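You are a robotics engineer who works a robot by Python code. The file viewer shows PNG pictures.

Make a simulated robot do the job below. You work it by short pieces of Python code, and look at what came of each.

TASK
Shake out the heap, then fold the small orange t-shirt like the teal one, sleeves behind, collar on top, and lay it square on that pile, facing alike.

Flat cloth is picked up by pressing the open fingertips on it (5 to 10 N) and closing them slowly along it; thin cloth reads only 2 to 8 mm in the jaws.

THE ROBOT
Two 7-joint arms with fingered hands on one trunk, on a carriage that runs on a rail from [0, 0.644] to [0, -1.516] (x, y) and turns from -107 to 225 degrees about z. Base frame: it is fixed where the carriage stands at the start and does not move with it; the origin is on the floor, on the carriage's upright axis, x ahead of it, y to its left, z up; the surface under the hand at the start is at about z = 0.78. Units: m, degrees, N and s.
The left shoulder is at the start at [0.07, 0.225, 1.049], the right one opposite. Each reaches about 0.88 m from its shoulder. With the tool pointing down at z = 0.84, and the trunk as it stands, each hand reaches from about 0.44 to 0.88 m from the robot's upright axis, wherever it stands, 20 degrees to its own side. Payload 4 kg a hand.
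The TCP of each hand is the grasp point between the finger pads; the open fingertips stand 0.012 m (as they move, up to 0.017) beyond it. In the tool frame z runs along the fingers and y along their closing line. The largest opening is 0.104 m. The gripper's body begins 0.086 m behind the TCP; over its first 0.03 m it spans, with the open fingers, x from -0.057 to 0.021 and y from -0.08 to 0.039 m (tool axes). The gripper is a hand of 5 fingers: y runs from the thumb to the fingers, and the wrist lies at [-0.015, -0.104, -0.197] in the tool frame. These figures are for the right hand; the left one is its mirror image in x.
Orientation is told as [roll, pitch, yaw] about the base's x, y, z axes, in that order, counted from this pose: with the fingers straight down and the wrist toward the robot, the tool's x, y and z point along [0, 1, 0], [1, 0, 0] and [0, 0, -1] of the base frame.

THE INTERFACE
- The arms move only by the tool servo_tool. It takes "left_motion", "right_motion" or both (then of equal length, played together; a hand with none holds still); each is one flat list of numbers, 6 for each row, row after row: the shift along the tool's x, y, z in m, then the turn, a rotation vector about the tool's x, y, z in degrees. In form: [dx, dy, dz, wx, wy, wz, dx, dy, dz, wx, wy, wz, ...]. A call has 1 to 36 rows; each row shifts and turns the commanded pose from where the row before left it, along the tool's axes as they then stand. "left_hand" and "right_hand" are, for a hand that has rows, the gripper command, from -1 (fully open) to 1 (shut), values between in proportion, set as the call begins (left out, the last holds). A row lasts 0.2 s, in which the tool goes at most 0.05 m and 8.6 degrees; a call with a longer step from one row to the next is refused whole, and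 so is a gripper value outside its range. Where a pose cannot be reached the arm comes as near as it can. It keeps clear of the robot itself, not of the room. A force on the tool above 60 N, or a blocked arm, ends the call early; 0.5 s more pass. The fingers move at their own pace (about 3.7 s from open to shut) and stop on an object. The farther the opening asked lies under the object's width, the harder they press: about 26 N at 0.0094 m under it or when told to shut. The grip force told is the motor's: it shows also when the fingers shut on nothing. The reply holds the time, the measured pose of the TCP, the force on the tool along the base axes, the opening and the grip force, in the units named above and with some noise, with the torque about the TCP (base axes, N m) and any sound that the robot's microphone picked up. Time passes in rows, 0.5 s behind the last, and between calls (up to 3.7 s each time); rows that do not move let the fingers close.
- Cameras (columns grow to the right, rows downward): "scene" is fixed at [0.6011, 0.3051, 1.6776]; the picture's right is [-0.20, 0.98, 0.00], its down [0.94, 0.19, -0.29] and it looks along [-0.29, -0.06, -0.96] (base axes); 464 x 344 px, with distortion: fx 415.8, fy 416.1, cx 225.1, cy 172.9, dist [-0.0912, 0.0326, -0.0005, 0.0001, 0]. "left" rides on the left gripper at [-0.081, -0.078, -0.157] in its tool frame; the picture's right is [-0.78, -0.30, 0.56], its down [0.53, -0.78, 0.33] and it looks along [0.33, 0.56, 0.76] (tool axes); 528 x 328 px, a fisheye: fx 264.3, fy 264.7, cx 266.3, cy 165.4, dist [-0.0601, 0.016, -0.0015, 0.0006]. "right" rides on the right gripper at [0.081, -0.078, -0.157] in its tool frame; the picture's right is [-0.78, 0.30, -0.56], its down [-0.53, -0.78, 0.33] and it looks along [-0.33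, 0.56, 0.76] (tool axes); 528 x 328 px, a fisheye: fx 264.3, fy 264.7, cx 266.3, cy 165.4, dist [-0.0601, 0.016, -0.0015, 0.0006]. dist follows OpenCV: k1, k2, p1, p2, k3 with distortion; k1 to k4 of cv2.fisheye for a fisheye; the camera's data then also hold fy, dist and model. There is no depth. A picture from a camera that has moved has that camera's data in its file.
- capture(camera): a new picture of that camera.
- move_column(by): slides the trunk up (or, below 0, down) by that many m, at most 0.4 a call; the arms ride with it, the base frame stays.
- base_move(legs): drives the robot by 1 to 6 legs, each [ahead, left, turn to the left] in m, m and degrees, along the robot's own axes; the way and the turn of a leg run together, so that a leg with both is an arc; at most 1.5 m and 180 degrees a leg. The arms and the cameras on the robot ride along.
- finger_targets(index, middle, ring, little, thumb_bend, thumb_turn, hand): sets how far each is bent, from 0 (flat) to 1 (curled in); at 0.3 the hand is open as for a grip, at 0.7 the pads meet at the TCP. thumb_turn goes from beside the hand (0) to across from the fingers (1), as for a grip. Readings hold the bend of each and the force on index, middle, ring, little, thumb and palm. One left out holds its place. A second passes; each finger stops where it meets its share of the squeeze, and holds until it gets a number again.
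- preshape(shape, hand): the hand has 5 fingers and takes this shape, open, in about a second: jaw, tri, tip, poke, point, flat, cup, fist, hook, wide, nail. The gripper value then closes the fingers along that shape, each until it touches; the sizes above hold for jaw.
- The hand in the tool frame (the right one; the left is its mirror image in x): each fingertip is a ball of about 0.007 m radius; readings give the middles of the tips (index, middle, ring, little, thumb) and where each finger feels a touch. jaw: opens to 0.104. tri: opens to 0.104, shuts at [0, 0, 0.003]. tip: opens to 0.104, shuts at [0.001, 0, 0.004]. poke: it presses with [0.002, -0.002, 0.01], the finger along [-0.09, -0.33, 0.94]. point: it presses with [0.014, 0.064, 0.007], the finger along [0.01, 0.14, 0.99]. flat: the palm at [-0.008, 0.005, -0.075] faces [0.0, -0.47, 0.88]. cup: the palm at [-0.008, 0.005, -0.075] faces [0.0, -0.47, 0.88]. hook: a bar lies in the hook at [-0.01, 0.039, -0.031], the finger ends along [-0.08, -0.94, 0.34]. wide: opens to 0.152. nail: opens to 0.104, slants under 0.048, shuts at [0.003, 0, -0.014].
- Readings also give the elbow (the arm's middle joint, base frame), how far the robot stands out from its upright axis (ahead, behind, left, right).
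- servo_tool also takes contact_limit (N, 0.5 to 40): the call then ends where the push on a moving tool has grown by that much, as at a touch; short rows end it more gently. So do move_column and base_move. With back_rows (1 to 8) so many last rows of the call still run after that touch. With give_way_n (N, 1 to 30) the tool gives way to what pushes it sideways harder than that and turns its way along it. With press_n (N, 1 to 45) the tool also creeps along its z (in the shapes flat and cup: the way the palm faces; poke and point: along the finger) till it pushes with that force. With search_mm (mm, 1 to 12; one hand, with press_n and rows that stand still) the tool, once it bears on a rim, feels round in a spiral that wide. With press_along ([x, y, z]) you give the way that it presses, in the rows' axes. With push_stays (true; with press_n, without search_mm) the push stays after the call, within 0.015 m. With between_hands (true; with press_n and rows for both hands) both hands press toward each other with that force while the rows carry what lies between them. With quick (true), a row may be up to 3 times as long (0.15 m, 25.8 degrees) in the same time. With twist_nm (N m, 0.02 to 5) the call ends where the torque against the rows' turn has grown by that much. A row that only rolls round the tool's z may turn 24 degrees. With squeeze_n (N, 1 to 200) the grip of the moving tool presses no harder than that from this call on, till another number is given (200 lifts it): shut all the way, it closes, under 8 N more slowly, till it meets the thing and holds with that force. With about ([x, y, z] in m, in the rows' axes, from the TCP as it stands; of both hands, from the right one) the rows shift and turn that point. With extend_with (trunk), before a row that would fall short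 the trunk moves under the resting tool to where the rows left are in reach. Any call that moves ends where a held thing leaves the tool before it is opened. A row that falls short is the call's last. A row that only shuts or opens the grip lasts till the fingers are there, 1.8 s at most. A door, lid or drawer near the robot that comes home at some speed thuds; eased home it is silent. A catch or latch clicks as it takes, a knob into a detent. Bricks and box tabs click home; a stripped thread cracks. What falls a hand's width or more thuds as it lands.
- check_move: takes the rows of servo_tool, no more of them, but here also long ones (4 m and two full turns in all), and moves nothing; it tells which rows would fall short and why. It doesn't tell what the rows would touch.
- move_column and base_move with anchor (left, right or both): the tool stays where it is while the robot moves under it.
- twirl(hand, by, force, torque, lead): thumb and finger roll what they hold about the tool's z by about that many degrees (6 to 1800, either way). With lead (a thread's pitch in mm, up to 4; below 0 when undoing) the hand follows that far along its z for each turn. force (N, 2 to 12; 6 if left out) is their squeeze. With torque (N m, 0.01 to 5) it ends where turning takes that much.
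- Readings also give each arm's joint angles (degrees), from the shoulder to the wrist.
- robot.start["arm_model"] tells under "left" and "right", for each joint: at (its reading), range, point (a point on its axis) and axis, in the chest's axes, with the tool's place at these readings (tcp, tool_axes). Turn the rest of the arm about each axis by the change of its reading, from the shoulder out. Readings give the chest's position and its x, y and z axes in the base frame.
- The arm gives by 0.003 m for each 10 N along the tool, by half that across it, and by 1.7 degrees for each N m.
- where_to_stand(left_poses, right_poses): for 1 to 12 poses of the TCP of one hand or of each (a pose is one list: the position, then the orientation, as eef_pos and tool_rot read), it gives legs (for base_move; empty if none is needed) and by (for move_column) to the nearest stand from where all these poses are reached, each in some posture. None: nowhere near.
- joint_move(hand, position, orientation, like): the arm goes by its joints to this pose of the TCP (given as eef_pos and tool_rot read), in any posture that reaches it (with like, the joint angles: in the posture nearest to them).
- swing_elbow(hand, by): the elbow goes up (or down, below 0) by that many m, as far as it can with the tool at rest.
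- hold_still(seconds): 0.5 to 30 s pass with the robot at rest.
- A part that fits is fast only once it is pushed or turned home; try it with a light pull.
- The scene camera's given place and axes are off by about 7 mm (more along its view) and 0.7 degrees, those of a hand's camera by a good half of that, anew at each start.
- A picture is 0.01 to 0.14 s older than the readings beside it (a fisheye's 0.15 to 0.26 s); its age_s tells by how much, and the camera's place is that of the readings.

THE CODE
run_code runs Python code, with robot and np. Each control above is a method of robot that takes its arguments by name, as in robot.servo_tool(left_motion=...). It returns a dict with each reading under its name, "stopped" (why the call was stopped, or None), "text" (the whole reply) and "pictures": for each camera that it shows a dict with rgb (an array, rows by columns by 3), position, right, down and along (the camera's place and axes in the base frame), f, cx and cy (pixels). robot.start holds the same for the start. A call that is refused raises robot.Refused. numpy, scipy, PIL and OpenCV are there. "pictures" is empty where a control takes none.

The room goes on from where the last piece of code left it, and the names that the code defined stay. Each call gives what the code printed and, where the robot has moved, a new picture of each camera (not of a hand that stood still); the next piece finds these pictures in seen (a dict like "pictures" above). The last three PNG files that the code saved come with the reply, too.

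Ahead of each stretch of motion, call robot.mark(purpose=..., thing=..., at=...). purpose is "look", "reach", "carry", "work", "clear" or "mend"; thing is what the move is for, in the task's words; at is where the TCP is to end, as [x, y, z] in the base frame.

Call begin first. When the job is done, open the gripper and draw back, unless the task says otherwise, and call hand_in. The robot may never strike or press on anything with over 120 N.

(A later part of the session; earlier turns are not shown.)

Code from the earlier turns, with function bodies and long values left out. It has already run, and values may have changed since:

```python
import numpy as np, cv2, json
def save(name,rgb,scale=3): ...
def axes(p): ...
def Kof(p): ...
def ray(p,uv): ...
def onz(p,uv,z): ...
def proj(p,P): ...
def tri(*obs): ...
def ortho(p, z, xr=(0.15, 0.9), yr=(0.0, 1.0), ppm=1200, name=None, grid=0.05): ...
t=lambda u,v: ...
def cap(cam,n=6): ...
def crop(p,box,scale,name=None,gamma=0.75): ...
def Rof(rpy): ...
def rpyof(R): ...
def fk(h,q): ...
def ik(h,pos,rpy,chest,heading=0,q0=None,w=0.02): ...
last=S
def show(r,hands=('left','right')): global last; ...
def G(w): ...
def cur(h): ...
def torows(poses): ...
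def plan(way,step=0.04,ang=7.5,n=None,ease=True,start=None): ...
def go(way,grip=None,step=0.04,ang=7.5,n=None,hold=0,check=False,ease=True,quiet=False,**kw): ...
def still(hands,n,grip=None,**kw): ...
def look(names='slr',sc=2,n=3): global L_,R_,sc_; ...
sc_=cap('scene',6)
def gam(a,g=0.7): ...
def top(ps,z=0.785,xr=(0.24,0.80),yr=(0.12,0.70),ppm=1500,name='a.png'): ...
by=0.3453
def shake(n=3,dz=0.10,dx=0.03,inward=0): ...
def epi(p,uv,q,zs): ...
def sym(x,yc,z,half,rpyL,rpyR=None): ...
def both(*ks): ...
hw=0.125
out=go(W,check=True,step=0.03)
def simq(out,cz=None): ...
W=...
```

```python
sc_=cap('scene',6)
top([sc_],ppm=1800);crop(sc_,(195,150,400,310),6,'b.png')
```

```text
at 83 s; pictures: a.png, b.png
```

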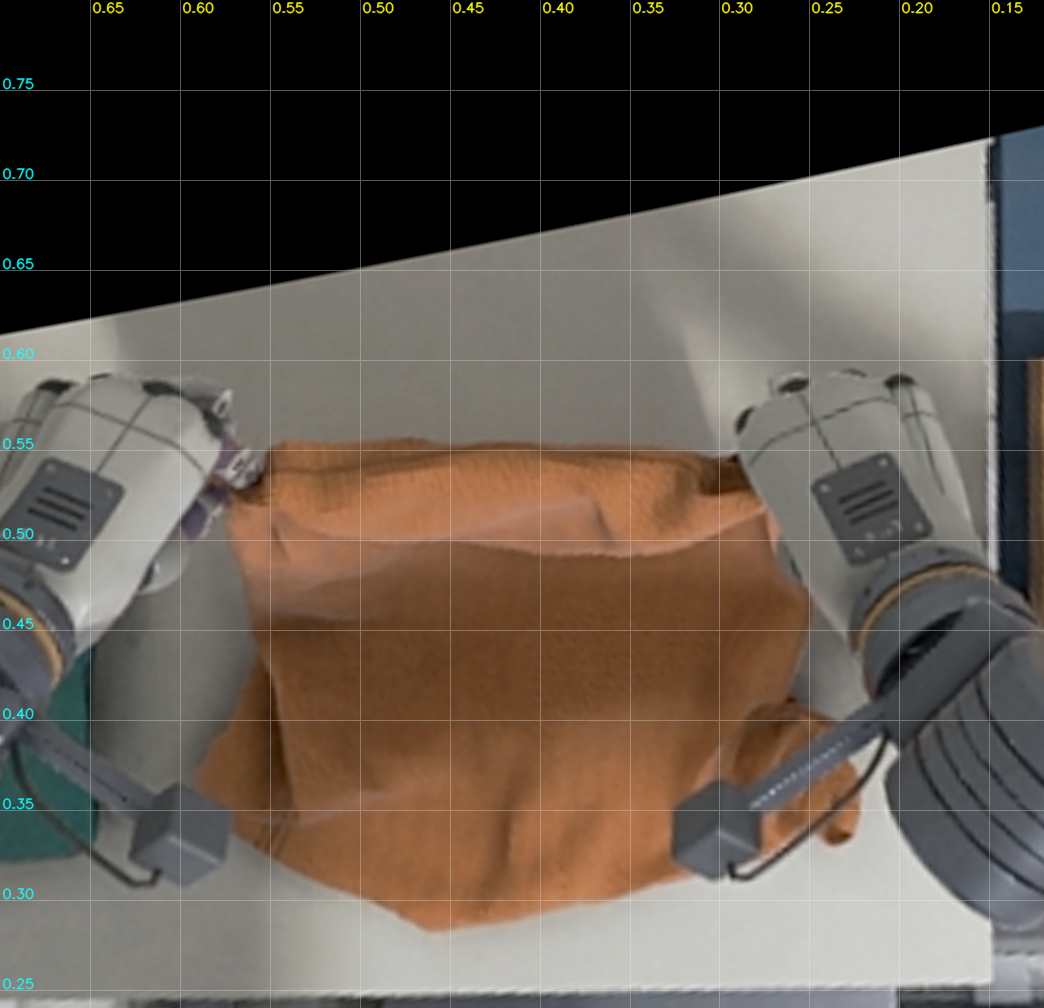

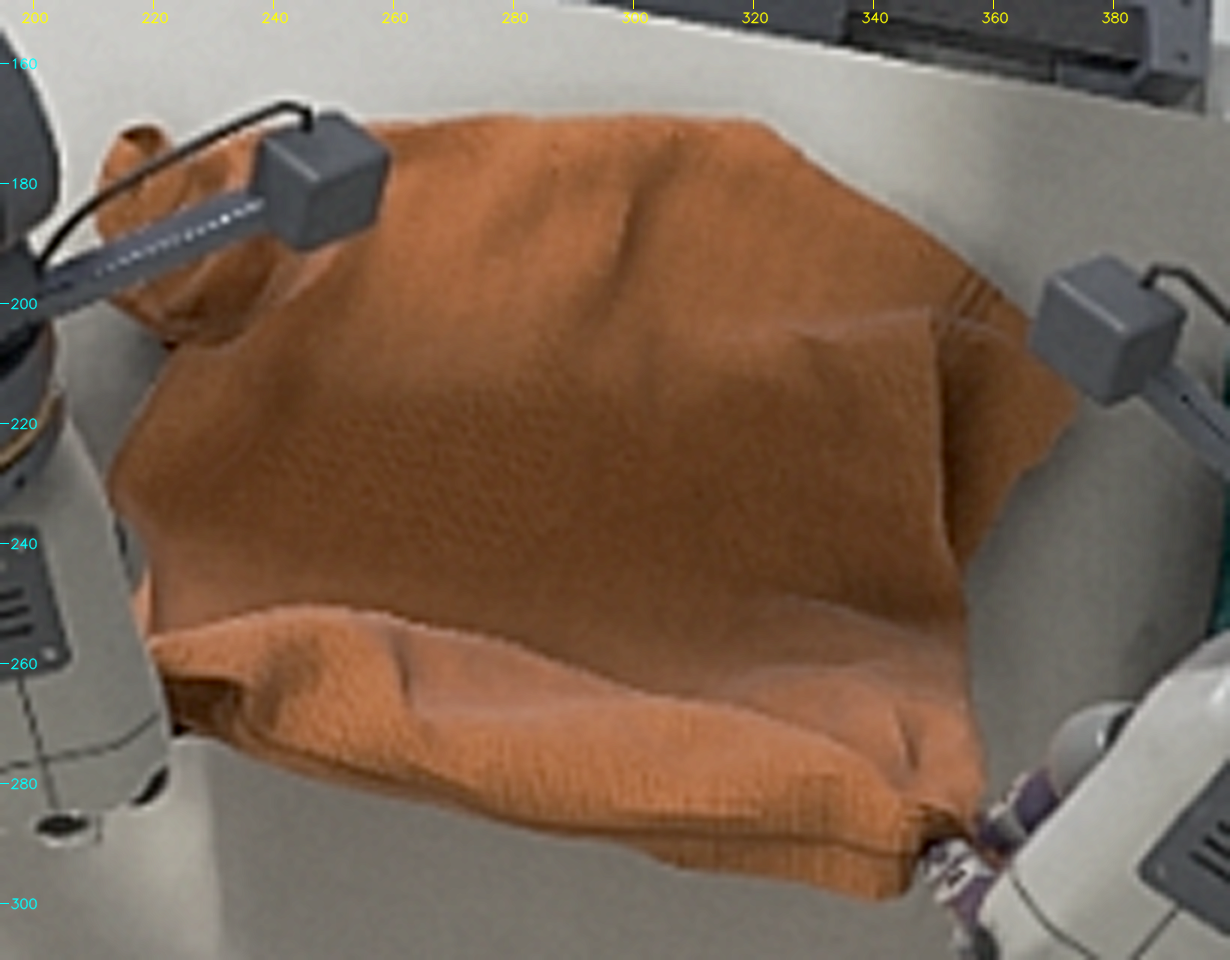

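```python
robot.mark(purpose='mend',thing='orange t-shirt: free the tucked collar',at=[0.345,0.513,1.17])
W=both(sym(0.44,0.388,1.08,hw,[-12,0,-35]),sym(0.37,0.39,1.15,hw,[-20,3,-46]),sym(0.345,0.39,1.175,hw,[-22,4,-48]))
go(W,check=True,step=0.025)
go(W,step=0.025)
look('lr');crop(sc_,(150,120,464,320),4,'s.png');
```

```text
12 rows every row is in reach
left fingertips at the last pose, as now bent (base frame): [[0.341, 0.507, 1.172], [0.352, 0.517, 1.166], [0.363, 0.534, 1.164], [0.378, 0.544, 1.169], [0.337, 0.521, 1.171]]
right fingertips at the last pose, as now bent (base frame): [[0.341, 0.273, 1.173], [0.354, 0.261, 1.166], [0.364, 0.247, 1.164], [0.378, 0.236, 1.17], [0.34, 0.26, 1.172]]
t 85.5 stopped None base [-0.0, 0.3453, -0.0] chest z 1.3495
  left [0.344, 0.5158, 1.1749] [-22.2, 3.9, -48.1] F [-0.3, -0.4, -0.2] open 0.0 grip 26.1 ff [0.0, 0.0, 0.1, 0.0, 0.0, 0.0] 
     q [28.2, 57.3, -14.8, 135.4, 93.9, -85.2, 18.2] elb [0.174, 0.856, 1.1931]
  right [0.3446, 0.2648, 1.1752] [22.0, 4.2, 48.1] F [0.0, 0.4, 0.3] open 0.0 grip 26.0 ff [0.0, 0.0, 0.1, 0.0, 0.0, 0.1] 
     q [44.7, 46.4, -35.6, 137.2, 82.8, -84.6, 34.3] elb [0.255, -0.115, 1.188]
  > left joints allow a turn about the tool's z of: [200.0, -40.0]
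  > right joints allow a turn about the tool's z of: [180.0, -210.0]
at 88 s; pictures: scene, right, left, l.png, r.png, s.png
```

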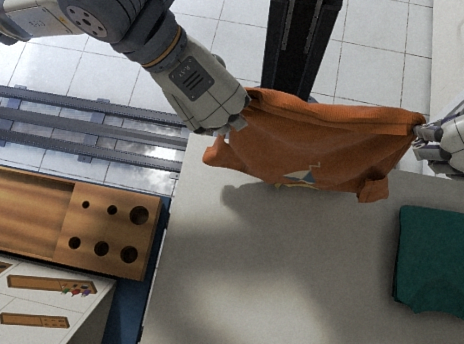

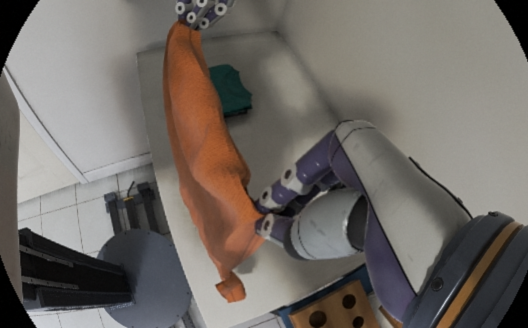

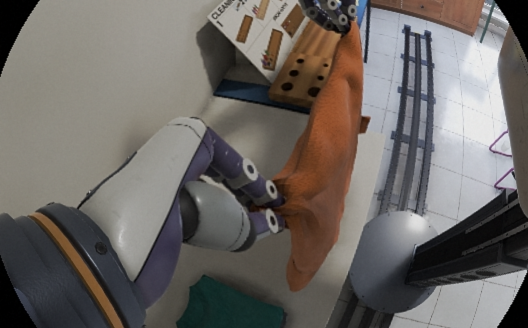

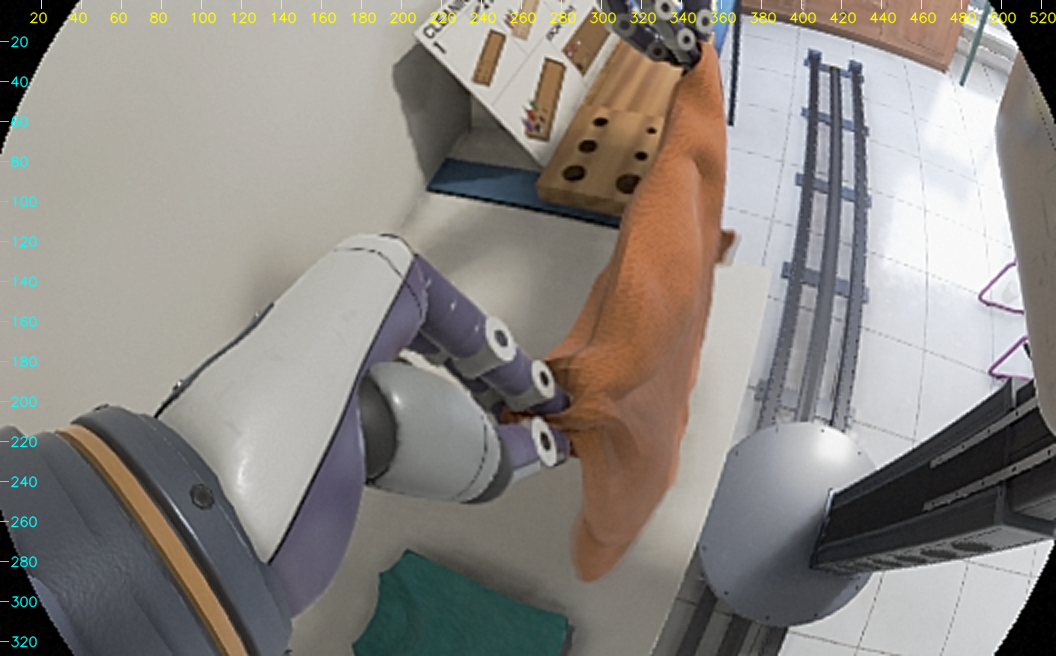

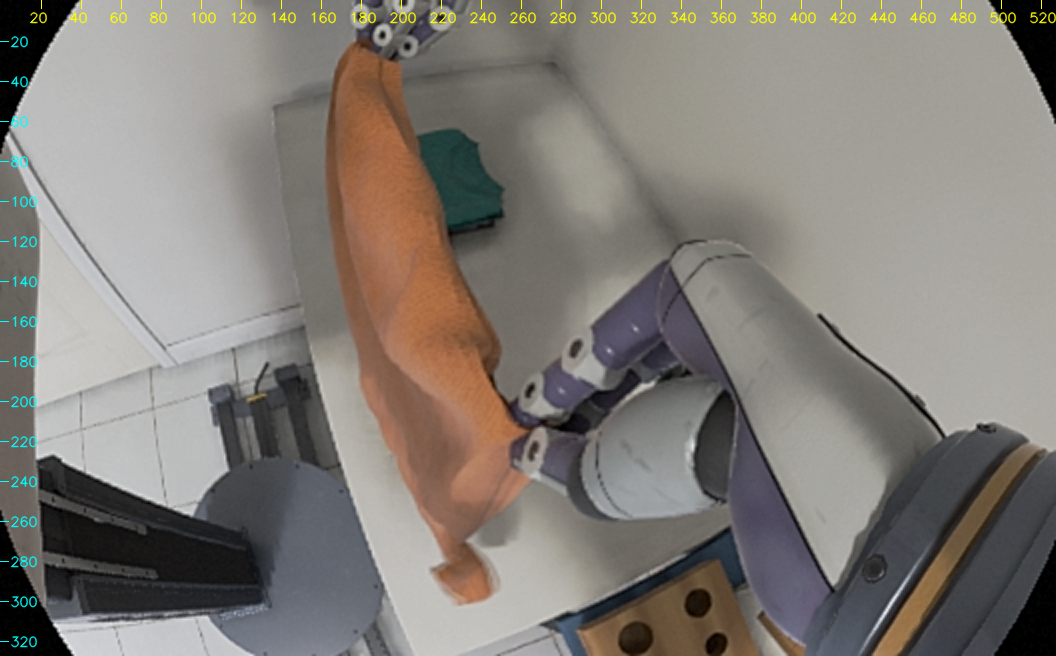

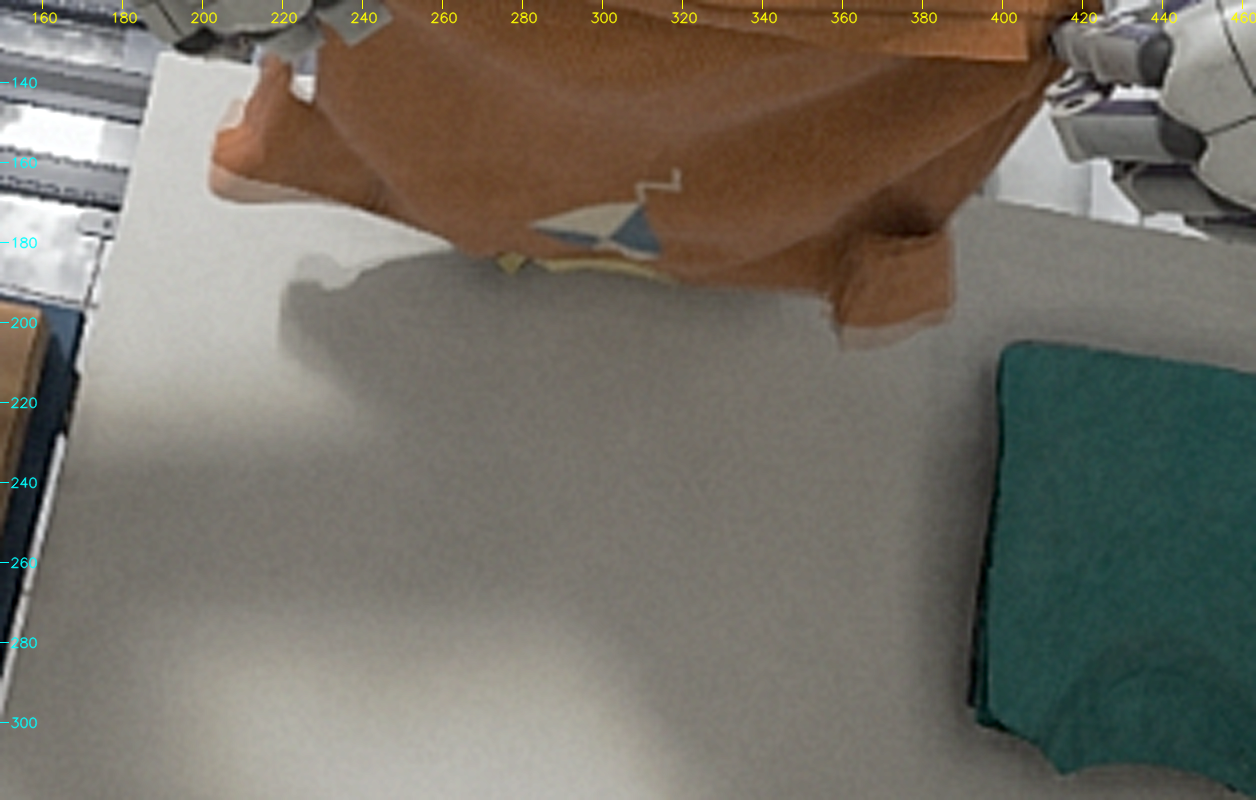

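```python
robot.mark(purpose='work',thing='orange t-shirt: lay flat, face down',at=[0.72,0.513,0.805])
W=both(sym(0.39,0.389,1.158,hw,[-19,2,-43]),sym(0.44,0.388,1.122,hw,[-13,0,-36]),sym(0.528,0.388,1.044,hw,[-5,-2,-24]),sym(0.625,0.388,0.94,hw,[0,-8,-14],[0,-8,12]))
go(W,check=True,step=0.025)
go(W,step=0.025)
sc_=cap('scene',5)
top([sc_],ppm=1800)
```

```text
15 rows every row is in reach
left fingertips at the last pose, as now bent (base frame): [[0.629, 0.505, 0.936], [0.634, 0.521, 0.936], [0.632, 0.541, 0.94], [0.637, 0.555, 0.953], [0.618, 0.515, 0.935]]
right fingertips at the last pose, as now bent (base frame): [[0.628, 0.271, 0.936], [0.632, 0.252, 0.937], [0.631, 0.236, 0.94], [0.634, 0.221, 0.952], [0.62, 0.261, 0.936]]
t 92.3 stopped None base [-0.0, 0.3453, -0.0] chest z 1.3501
  left [0.6259, 0.5131, 0.9403] [0.2, -7.9, -14.2] F [0.1, -0.1, 0.0] open 0.0 grip 26.0 ff [0.1, 0.0, 0.1, 0.0, 0.0, 0.1] 
     q [29.3, 29.1, -38.7, 91.3, 23.0, -55.8, 23.9] elb [0.231, 0.727, 1.093]
  right [0.6254, 0.2627, 0.9397] [0.1, -8.2, 12.0] F [0.2, 0.2, -0.1] open 0.0 grip 25.7 ff [0.0, 0.0, 0.0, 0.0, 0.0, 0.1] 
     q [37.3, 24.8, -53.6, 89.7, 15.0, -58.9, 42.2] elb [0.273, -0.005, 1.106]
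  > left joints allow a turn about the tool's z of: [140.0, -170.0]
  > right joints allow a turn about the tool's z of: [140.0, -130.0]
at 93 s; pictures: scene, right, left, a.png
```

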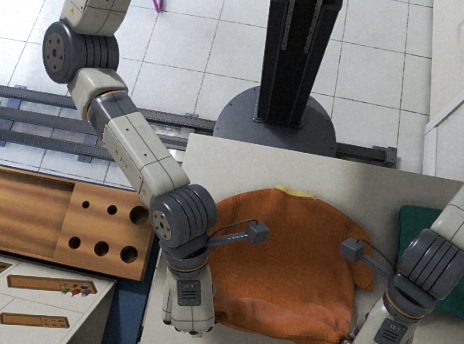

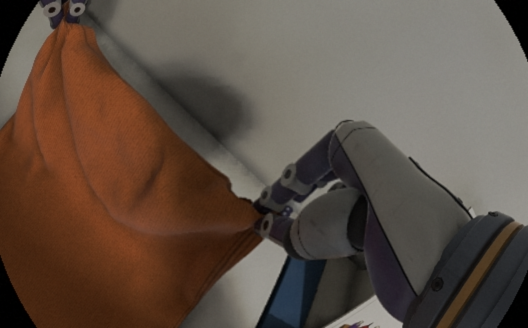

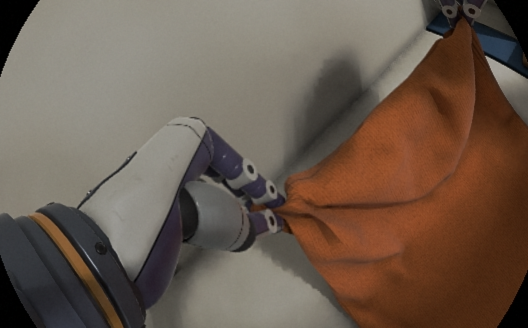

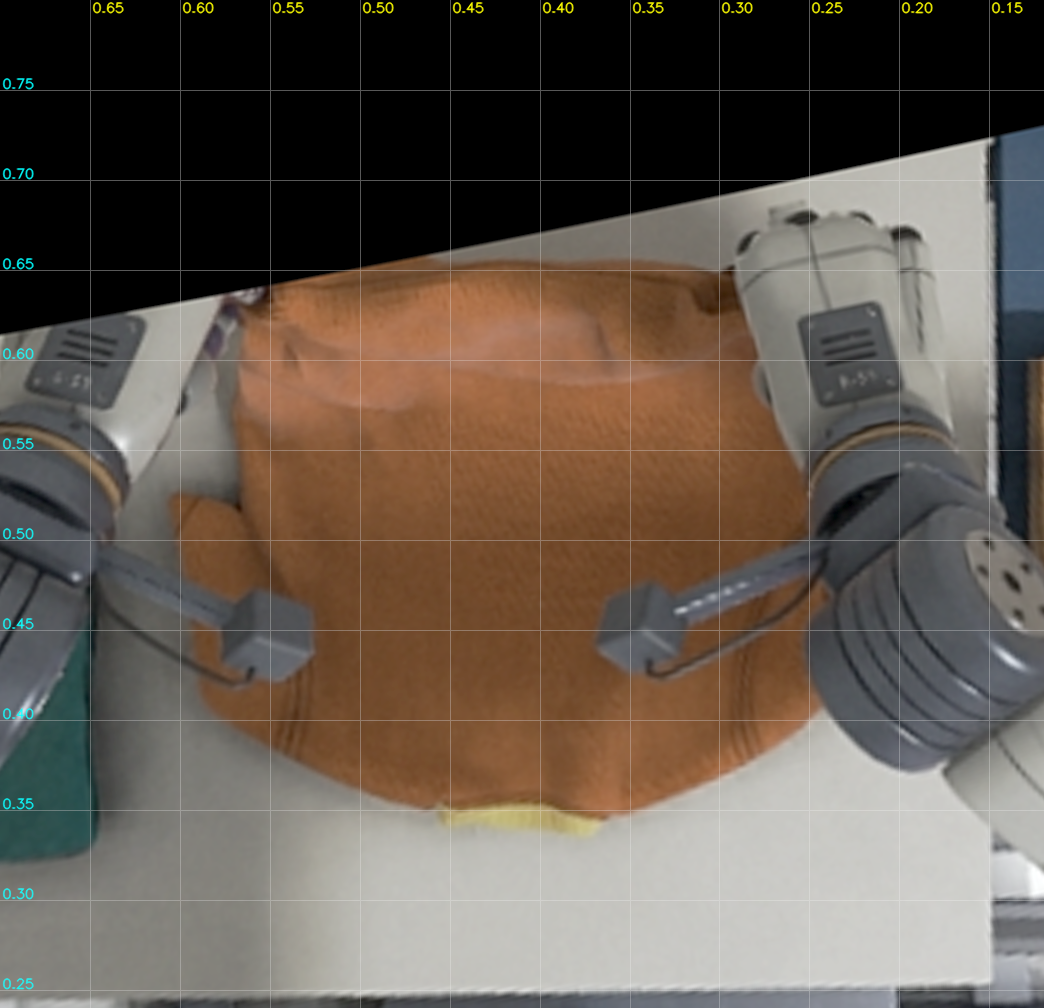

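```python
W=both(sym(0.688,0.395,0.855,hw,[0,-12,-11],[0,-12,7]),sym(0.718,0.398,0.803,hw,[0,-14,-10],[0,-14,5]))
go(W,check=True,step=0.025)
go(W,step=0.025)
look()
```

```text
7 rows every row is in reach
left fingertips at the last pose, as now bent (base frame): [[0.723, 0.515, 0.8], [0.726, 0.531, 0.8], [0.723, 0.551, 0.803], [0.725, 0.566, 0.816], [0.712, 0.525, 0.798]]
right fingertips at the last pose, as now bent (base frame): [[0.721, 0.28, 0.8], [0.725, 0.264, 0.8], [0.72, 0.245, 0.803], [0.72, 0.23, 0.815], [0.713, 0.272, 0.799]]
t 94.7 stopped None base [-0.0, 0.3453, -0.0] chest z 1.3501
  left [0.7191, 0.5228, 0.8037] [-0.1, -14.4, -9.9] F [0.2, 0.1, -0.3] open 0.0 grip 25.8 ff [0.0, 0.1, 0.0, 0.0, 0.1, 0.1] 
     q [38.1, 12.4, -41.2, 41.0, 20.6, -18.9, 17.2] elb [0.288, 0.633, 1.096]
  right [0.7183, 0.2731, 0.8036] [0.1, -13.8, 5.0] F [-0.2, 0.4, 0.4] open 0.0 grip 26.0 ff [0.0, 0.1, 0.0, 0.0, 0.0, 0.0] 
     q [41.6, 2.6, -50.6, 36.1, -6.8, -25.5, 53.4] elb [0.307, 0.123, 1.104]
  > left joints allow a turn about the tool's z of: [0.0, -60.0]
  > right joints allow a turn about the tool's z of: [40.0, -10.0]
at 95 s; pictures: scene, right, left, s.png, l.png, r.png
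```

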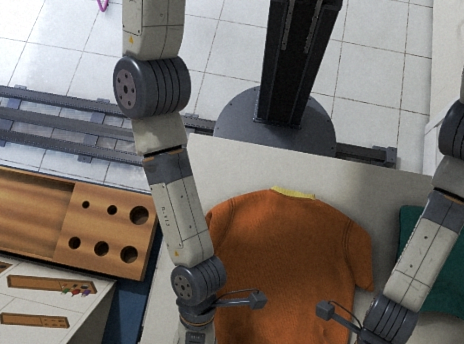

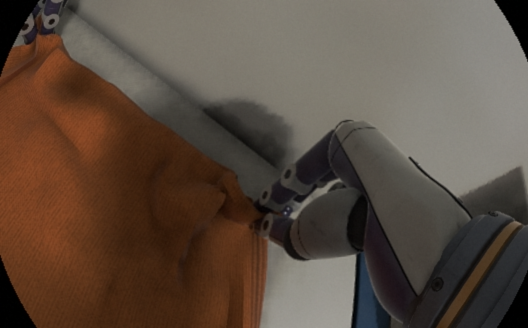

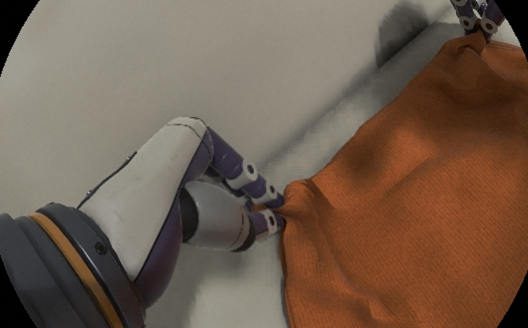

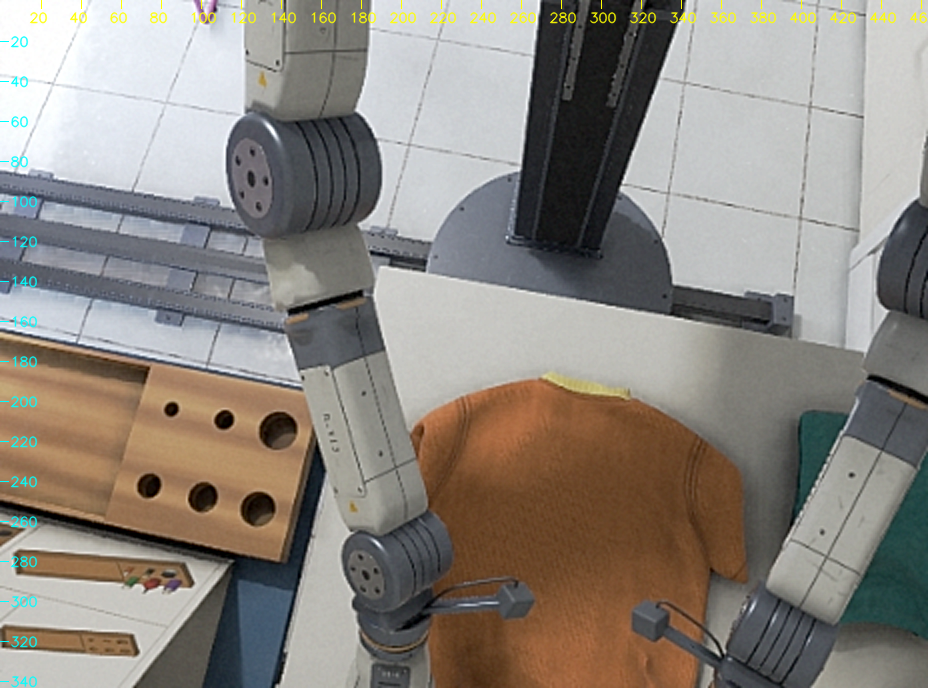

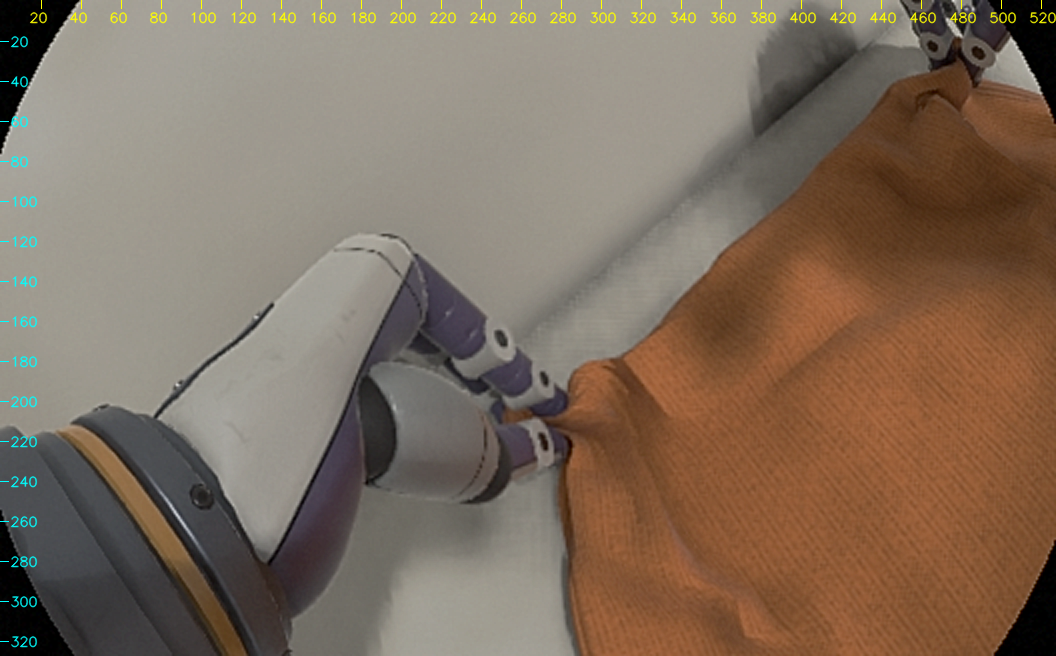

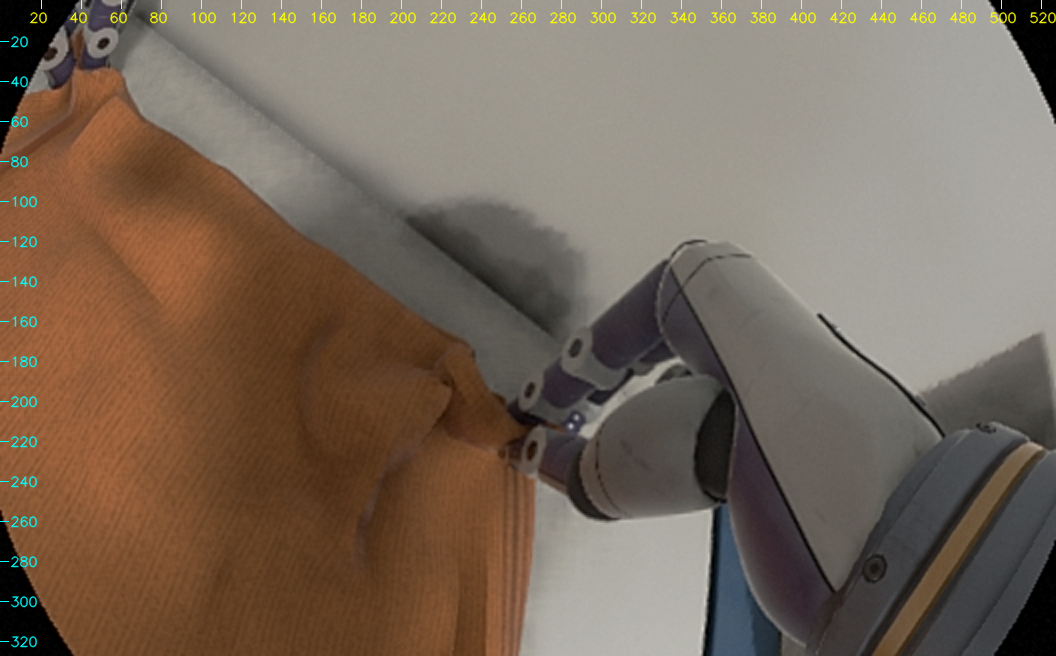

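```python
robot.mark(purpose='clear',thing='orange t-shirt: let go of the hem',at=[0.70,0.53,0.86])
still(('left','right'),3,grip={'left':G(0.04),'right':G(0.04)})
robot.mark(purpose='reach',thing='orange t-shirt: sleeves',at=[0.43,0.58,0.92])
W={'left':[([0.71,0.526,0.85],[0,-13,-12]),([0.60,0.555,0.91],[0,-6,-30]),([0.43,0.58,0.92],[0,0,-50])],
   'right':[([0.71,0.27,0.85],[0,-13,8]),([0.60,0.235,0.91],[0,-6,28]),([0.43,0.20,0.92],[0,0,50])]}
go(W,check=True)
go(W,step=0.035)
look('lr',n=4)
top([sc_,L_,R_],z=0.782,xr=(0.27,0.80),yr=(0.14,0.66),ppm=1200,name='s.png')
```

```text
t 96.3 stopped None base [-0.0, 0.3453, -0.0] chest z 1.3501
  left [0.7189, 0.5232, 0.8037] [-0.1, -14.4, -9.9] F [0.3, 0.0, -0.2] open 0.0394 grip 0.0 ff [0.1, 0.0, 0.0, 0.1, 0.1, 0.0] 
     q [38.0, 12.5, -41.1, 41.1, 20.4, -19.0, 17.3] elb [0.287, 0.633, 1.096]
  right [0.718, 0.2726, 0.8036] [0.1, -13.8, 4.9] F [0.1, 0.0, 0.2] open 0.041 grip 0.0 ff [0.1, 0.0, 0.0, 0.0, 0.1, 0.0] 
     q [41.5, 2.6, -50.5, 36.2, -7.0, -25.6, 53.6] elb [0.307, 0.123, 1.104]
  > left joints allow a turn about the tool's z of: [0.0, -60.0]
  > right joints allow a turn about the tool's z of: [40.0, -10.0]
10 rows every row is in reach
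left fingertips at the last pose, as now bent (base frame): [[0.443, 0.555, 0.916], [0.456, 0.566, 0.916], [0.468, 0.576, 0.92], [0.482, 0.584, 0.932], [0.412, 0.601, 0.917]]
right fingertips at the last pose, as now bent (base frame): [[0.443, 0.226, 0.915], [0.455, 0.215, 0.915], [0.468, 0.205, 0.918], [0.482, 0.196, 0.931], [0.412, 0.18, 0.916]]
t 99.2 stopped None base [-0.0, 0.3453, -0.0] chest z 1.3496
  left [0.4303, 0.5796, 0.9205] [-0.3, 0.2, -49.7] F [0.1, -0.1, -0.2] open 0.0392 grip 0.1 ff [0.0, 0.0, 0.0, 0.0, 0.0, 0.0] 
     q [19.8, 63.3, -49.4, 113.6, 61.7, -41.2, -9.9] elb [0.137, 0.869, 1.197]
  right [0.4293, 0.2012, 0.9186] [-0.2, 0.1, 49.9] F [0.0, -0.1, 0.1] open 0.041 grip 0.1 ff [0.0, 0.0, 0.0, 0.0, 0.1, 0.0] 
     q [33.9, 55.3, -67.6, 116.6, 44.2, -44.3, 12.2] elb [0.195, -0.147, 1.181]
  > left joints allow a turn about the tool's z of: [190.0, -140.0]
  > right joints allow a turn about the tool's z of: [120.0, -200.0]
at 99 s; pictures: scene, right, left, l.png, r.png, s.png
```

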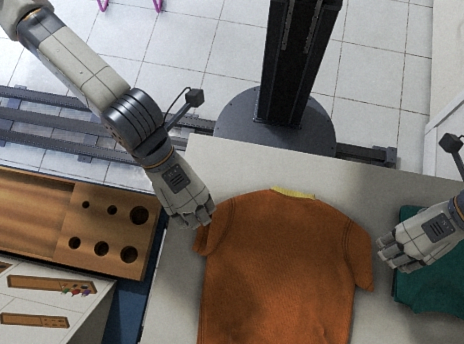

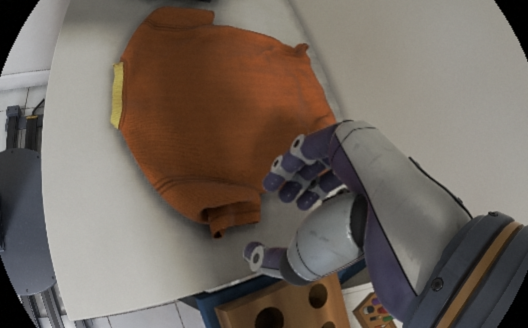

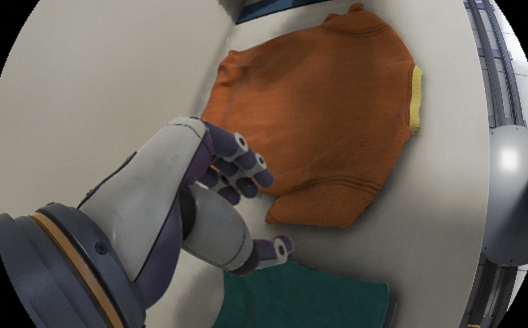

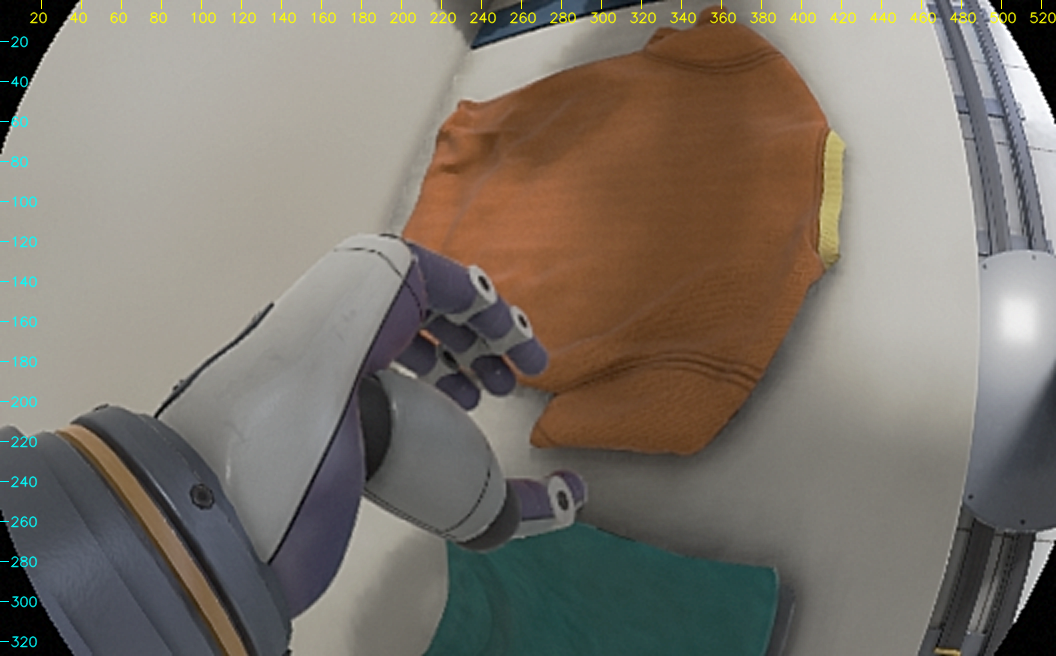

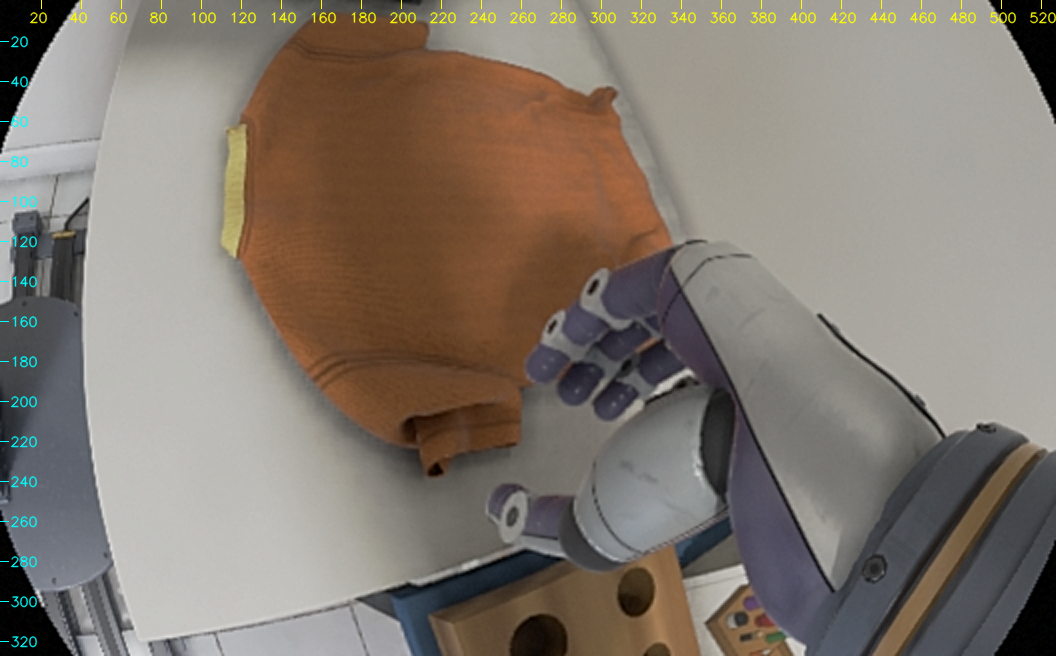

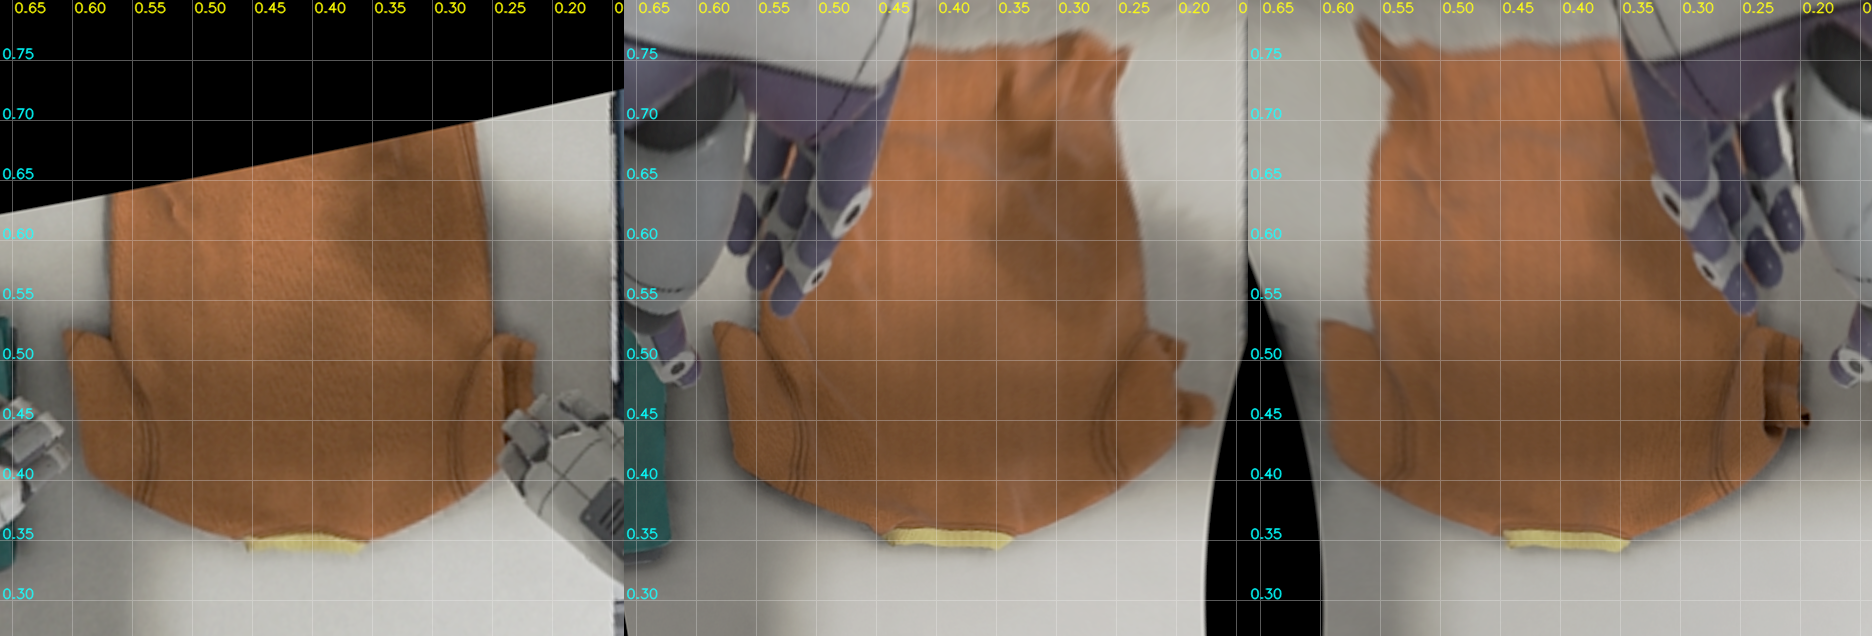

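```python
print('L hem corner tip',tri((R_,(305,45)),(L_,(222,60))) if False else '')
for uv in [(304,44),(294,47),(306,55)]: epi(R_,uv,L_,[0.78,0.80,0.82])
print('R corner');
for uv in [(231,50)]: epi(L_,uv,R_,[0.78,0.80,0.82])
for cz in (1.17,1.21,1.25):
  for h,p,r in (('left',[0.715,0.545,0.795],[15,0,-75]),('left',[0.715,0.45,0.805],[15,25,-75]),('right',[0.43,0.565,0.795],[0,0,70]),('right',[0.43,0.43,0.805],[0,-20,70]),
                ('right',[0.715,0.255,0.795],[-15,0,75]),('right',[0.715,0.345,0.805],[-15,25,75]),('left',[0.44,0.23,0.795],[0,0,-70]),('left',[0.44,0.37,0.805],[0,-20,-70])):
        q,e,ea,pts,mg=ik(h,p,r,np.array([0,by,cz]),q0=np.array([40,30,-60,70,60,-40,0.]));print(cz,h,p,r,'err %.3f %.1f mg %.0f'%(e,ea,mg),q.round(0),pts[3].round(2))
```

```text
L hem corner tip 
  z 0.78 [0.774 0.567 0.78 ] [174. 184.]
  z 0.8 [0.743 0.542 0.8  ] [178. 171.]
  z 0.82 [0.712 0.517 0.82 ] [184. 156.]
  z 0.78 [0.73  0.545 0.78 ] [190. 176.]
  z 0.8 [0.702 0.521 0.8  ] [194. 162.]
  z 0.82 [0.674 0.497 0.82 ] [200. 146.]
  z 0.78 [0.762 0.528 0.78 ] [183. 166.]
  z 0.8 [0.731 0.506 0.8  ] [188. 153.]
  z 0.82 [0.701 0.483 0.82 ] [193. 138.]
R corner
  z 0.78 [0.757 0.238 0.78 ] [350. 174.]
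  z 0.8 [0.727 0.261 0.8  ] [346. 160.]
  z 0.82 [0.698 0.285 0.82 ] [341. 145.]
1.17 left [0.715, 0.545, 0.795] [15, 0, -75] err 0.000 0.0 mg 49 [ 57.  26. -51.  51.  82. -59. -73.] [0.34 0.71 1.01]
1.17 left [0.715, 0.45, 0.805] [15, 25, -75] err 0.000 0.0 mg 31 [ 71.   8. -74.  40.  69. -66. -52.] [0.39 0.6  1.07]
1.17 right [0.43, 0.565, 0.795] [0, 0, 70] err 0.000 0.0 mg 22 [ 57.  -1. -84.  85.  47. -57.  16.] [0.36 0.15 0.99]
1.17 right [0.43, 0.43, 0.805] [0, -20, 70] err 0.000 0.0 mg 34 [ 33.  27. -63. 110.  46. -43.  -5.] [ 0.25 -0.02  0.91]
1.17 right [0.715, 0.255, 0.795] [-15, 0, 75] err 0.000 0.0 mg 41 [ 60.  18. -59.  52.  78. -54. -61.] [0.36 0.03 1.01]
1.17 right [0.715, 0.345, 0.805] [-15, 25, 75] err 0.001 0.2 mg 9 [ 75. -14. -72.  12.  67. -62. -58.] [0.38 0.22 1.09]
1.17 left [0.44, 0.23, 0.795] [0, 0, -70] err 0.000 0.0 mg 39 [ 53.  16. -79.  99.  49. -59.  10.] [0.34 0.64 0.97]
1.17 left [0.44, 0.37, 0.805] [0, -20, -70] err 0.000 0.0 mg 30 [ 26.  41. -52. 114.  66. -41. -24.] [0.2  0.78 0.94]
1.21 left [0.715, 0.545, 0.795] [15, 0, -75] err 0.000 0.0 mg 42 [ 55.  22. -47.  44.  81. -58. -79.] [0.34 0.69 1.04]
1.21 left [0.715, 0.45, 0.805] [15, 25, -75] err 0.000 0.0 mg 28 [ 68.   5. -72.  33.  67. -63. -57.] [0.39 0.58 1.09]
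1.21 right [0.43, 0.565, 0.795] [0, 0, 70] err 0.000 0.0 mg 21 [ 52.  -2. -83.  81.  43. -54.  12.] [0.34 0.15 1.  ]
1.21 right [0.43, 0.43, 0.805] [0, -20, 70] err 0.000 0.0 mg 39 [ 29.  25. -62. 105.  47. -39. -12.] [ 0.23 -0.01  0.94]
1.21 right [0.715, 0.255, 0.795] [-15, 0, 75] err 0.000 0.0 mg 38 [ 58.  15. -57.  45.  78. -51. -67.] [0.36 0.05 1.04]
1.21 right [0.715, 0.345, 0.805] [-15, 25, 75] err 0.005 1.5 mg 6 [ 72. -16. -74.   8.  69. -57. -60.] [0.38 0.23 1.11]
1.21 left [0.44, 0.23, 0.795] [0, 0, -70] err 0.000 0.0 mg 38 [ 47.  15. -77.  95.  46. -57.   5.] [0.32 0.64 0.99]
1.21 left [0.44, 0.37, 0.805] [0, -20, -70] err 0.000 0.0 mg 35 [ 22.  39. -51. 109.  67. -39. -31.] [0.18 0.77 0.96]
1.25 left [0.715, 0.545, 0.795] [15, 0, -75] err 0.000 0.0 mg 33 [ 54.  18. -44.  35.  80. -56. -87.] [0.34 0.66 1.07]
1.25 left [0.715, 0.45, 0.805] [15, 25, -75] err 0.000 0.0 mg 18 [ 66.  -1. -69.  20.  66. -57. -64.] [0.38 0.54 1.12]
1.25 right [0.43, 0.565, 0.795] [0, 0, 70] err 0.000 0.0 mg 21 [ 47.  -2. -82.  76.  41. -51.   8.] [0.32 0.15 1.02]
1.25 right [0.43, 0.43, 0.805] [0, -20, 70] err 0.000 0.0 mg 45 [ 26.  24. -62.  99.  49. -35. -18.] [ 0.22 -0.    0.97]
1.25 right [0.715, 0.255, 0.795] [-15, 0, 75] err 0.000 0.0 mg 34 [ 56.  11. -56.  36.  80. -48. -75.] [0.36 0.07 1.07]
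1.25 right [0.715, 0.345, 0.805] [-15, 25, 75] err 0.012 3.2 mg 5 [ 68. -16. -73.   7.  68. -51. -61.] [0.37 0.23 1.13]
1.25 left [0.44, 0.23, 0.795] [0, 0, -70] err 0.000 0.0 mg 36 [ 42.  13. -75.  90.  43. -53.   1.] [0.3  0.63 1.  ]
1.25 left [0.44, 0.37, 0.805] [0, -20, -70] err 0.000 0.0 mg 41 [ 19.  36. -50. 103.  69. -37. -39.] [0.17 0.76 0.99]
at 99 s; pictures: none, as the robot has not moved
```

```python
robot.mark(purpose='reach',thing='orange t-shirt: left side edge',at=[0.71,0.55,0.86])
show(robot.move_column(by=-0.16,anchor='both'))
W={'left':[([0.62,0.575,0.90],[10,0,-67]),([0.705,0.55,0.86],[15,0,-75])],
   'right':[([0.425,0.39,0.91],[0,0,60]),([0.43,0.555,0.86],[0,0,70])]}
go(W,check=True)
```

```text
t 102.0 stopped None base [-0.0, 0.3453, -0.0] chest z 1.1909
  left [0.4305, 0.5793, 0.9213] [-0.2, 0.2, -49.7] F [0.1, 0.2, -0.2] open 0.0392 grip 0.0 ff [0.0, 0.1, 0.1, 0.0, 0.0, 0.0] 
     q [33.3, 72.0, -40.9, 127.4, 76.1, -57.4, -2.5] elb [0.145, 0.892, 1.101]
  right [0.4297, 0.2009, 0.9199] [-0.2, 0.1, 49.8] F [0.2, 0.0, 0.1] open 0.041 grip 0.0 ff [0.1, 0.0, 0.1, 0.1, 0.0, 0.0] 
     q [50.3, 60.9, -60.3, 130.9, 62.3, -61.6, 16.3] elb [0.218, -0.166, 1.083]
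10 rows every row is in reach
left fingertips at the last pose, as now bent (base frame): [[0.707, 0.522, 0.855], [0.723, 0.526, 0.859], [0.737, 0.53, 0.867], [0.75, 0.53, 0.883], [0.698, 0.576, 0.857]]
right fingertips at the last pose, as now bent (base frame): [[0.433, 0.584, 0.856], [0.449, 0.577, 0.856], [0.464, 0.573, 0.859], [0.48, 0.569, 0.872], [0.42, 0.529, 0.856]]
at 102 s; pictures: scene
```

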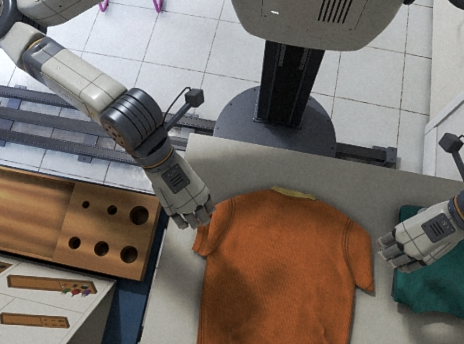

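```python
W={'left':[([0.66,0.567,0.89],[12,0,-70]),([0.705,0.55,0.86],[15,0,-75])],
   'right':[([0.42,0.39,0.91],[0,0,60]),([0.425,0.55,0.86],[0,0,70])]}
go(W,step=0.035,grip={'left':G(0.035),'right':G(0.04)})
look('lr',n=4)
top([L_,R_],z=0.785,xr=(0.33,0.80),yr=(0.36,0.68),ppm=2000,name='s.png')
```

```text
t 105.3 stopped None base [-0.0, 0.3453, -0.0] chest z 1.1896
  left [0.7053, 0.5492, 0.8602] [15.1, -0.2, -75.3] F [0.2, -0.3, -0.1] open 0.0352 grip 0.1 ff [0.0, 0.0, 0.0, 0.0, 0.0, 0.0] 
     q [57.8, 29.0, -47.8, 59.4, 79.6, -64.3, -67.4] elb [0.334, 0.725, 1.039]
  right [0.4246, 0.5499, 0.8595] [-0.2, 0.0, 70.2] F [0.1, -0.3, 0.1] open 0.041 grip 0.1 ff [0.0, 0.1, 0.0, 0.0, 0.0, 0.2] 
     q [56.3, 1.4, -77.4, 93.2, 46.5, -65.7, 15.5] elb [0.357, 0.134, 1.004]
  > left joints allow a turn about the tool's z of: [40.0, -90.0]
  > right joints allow a turn about the tool's z of: [70.0, -90.0]
at 105 s; pictures: scene, right, left, l.png, r.png, s.png
```

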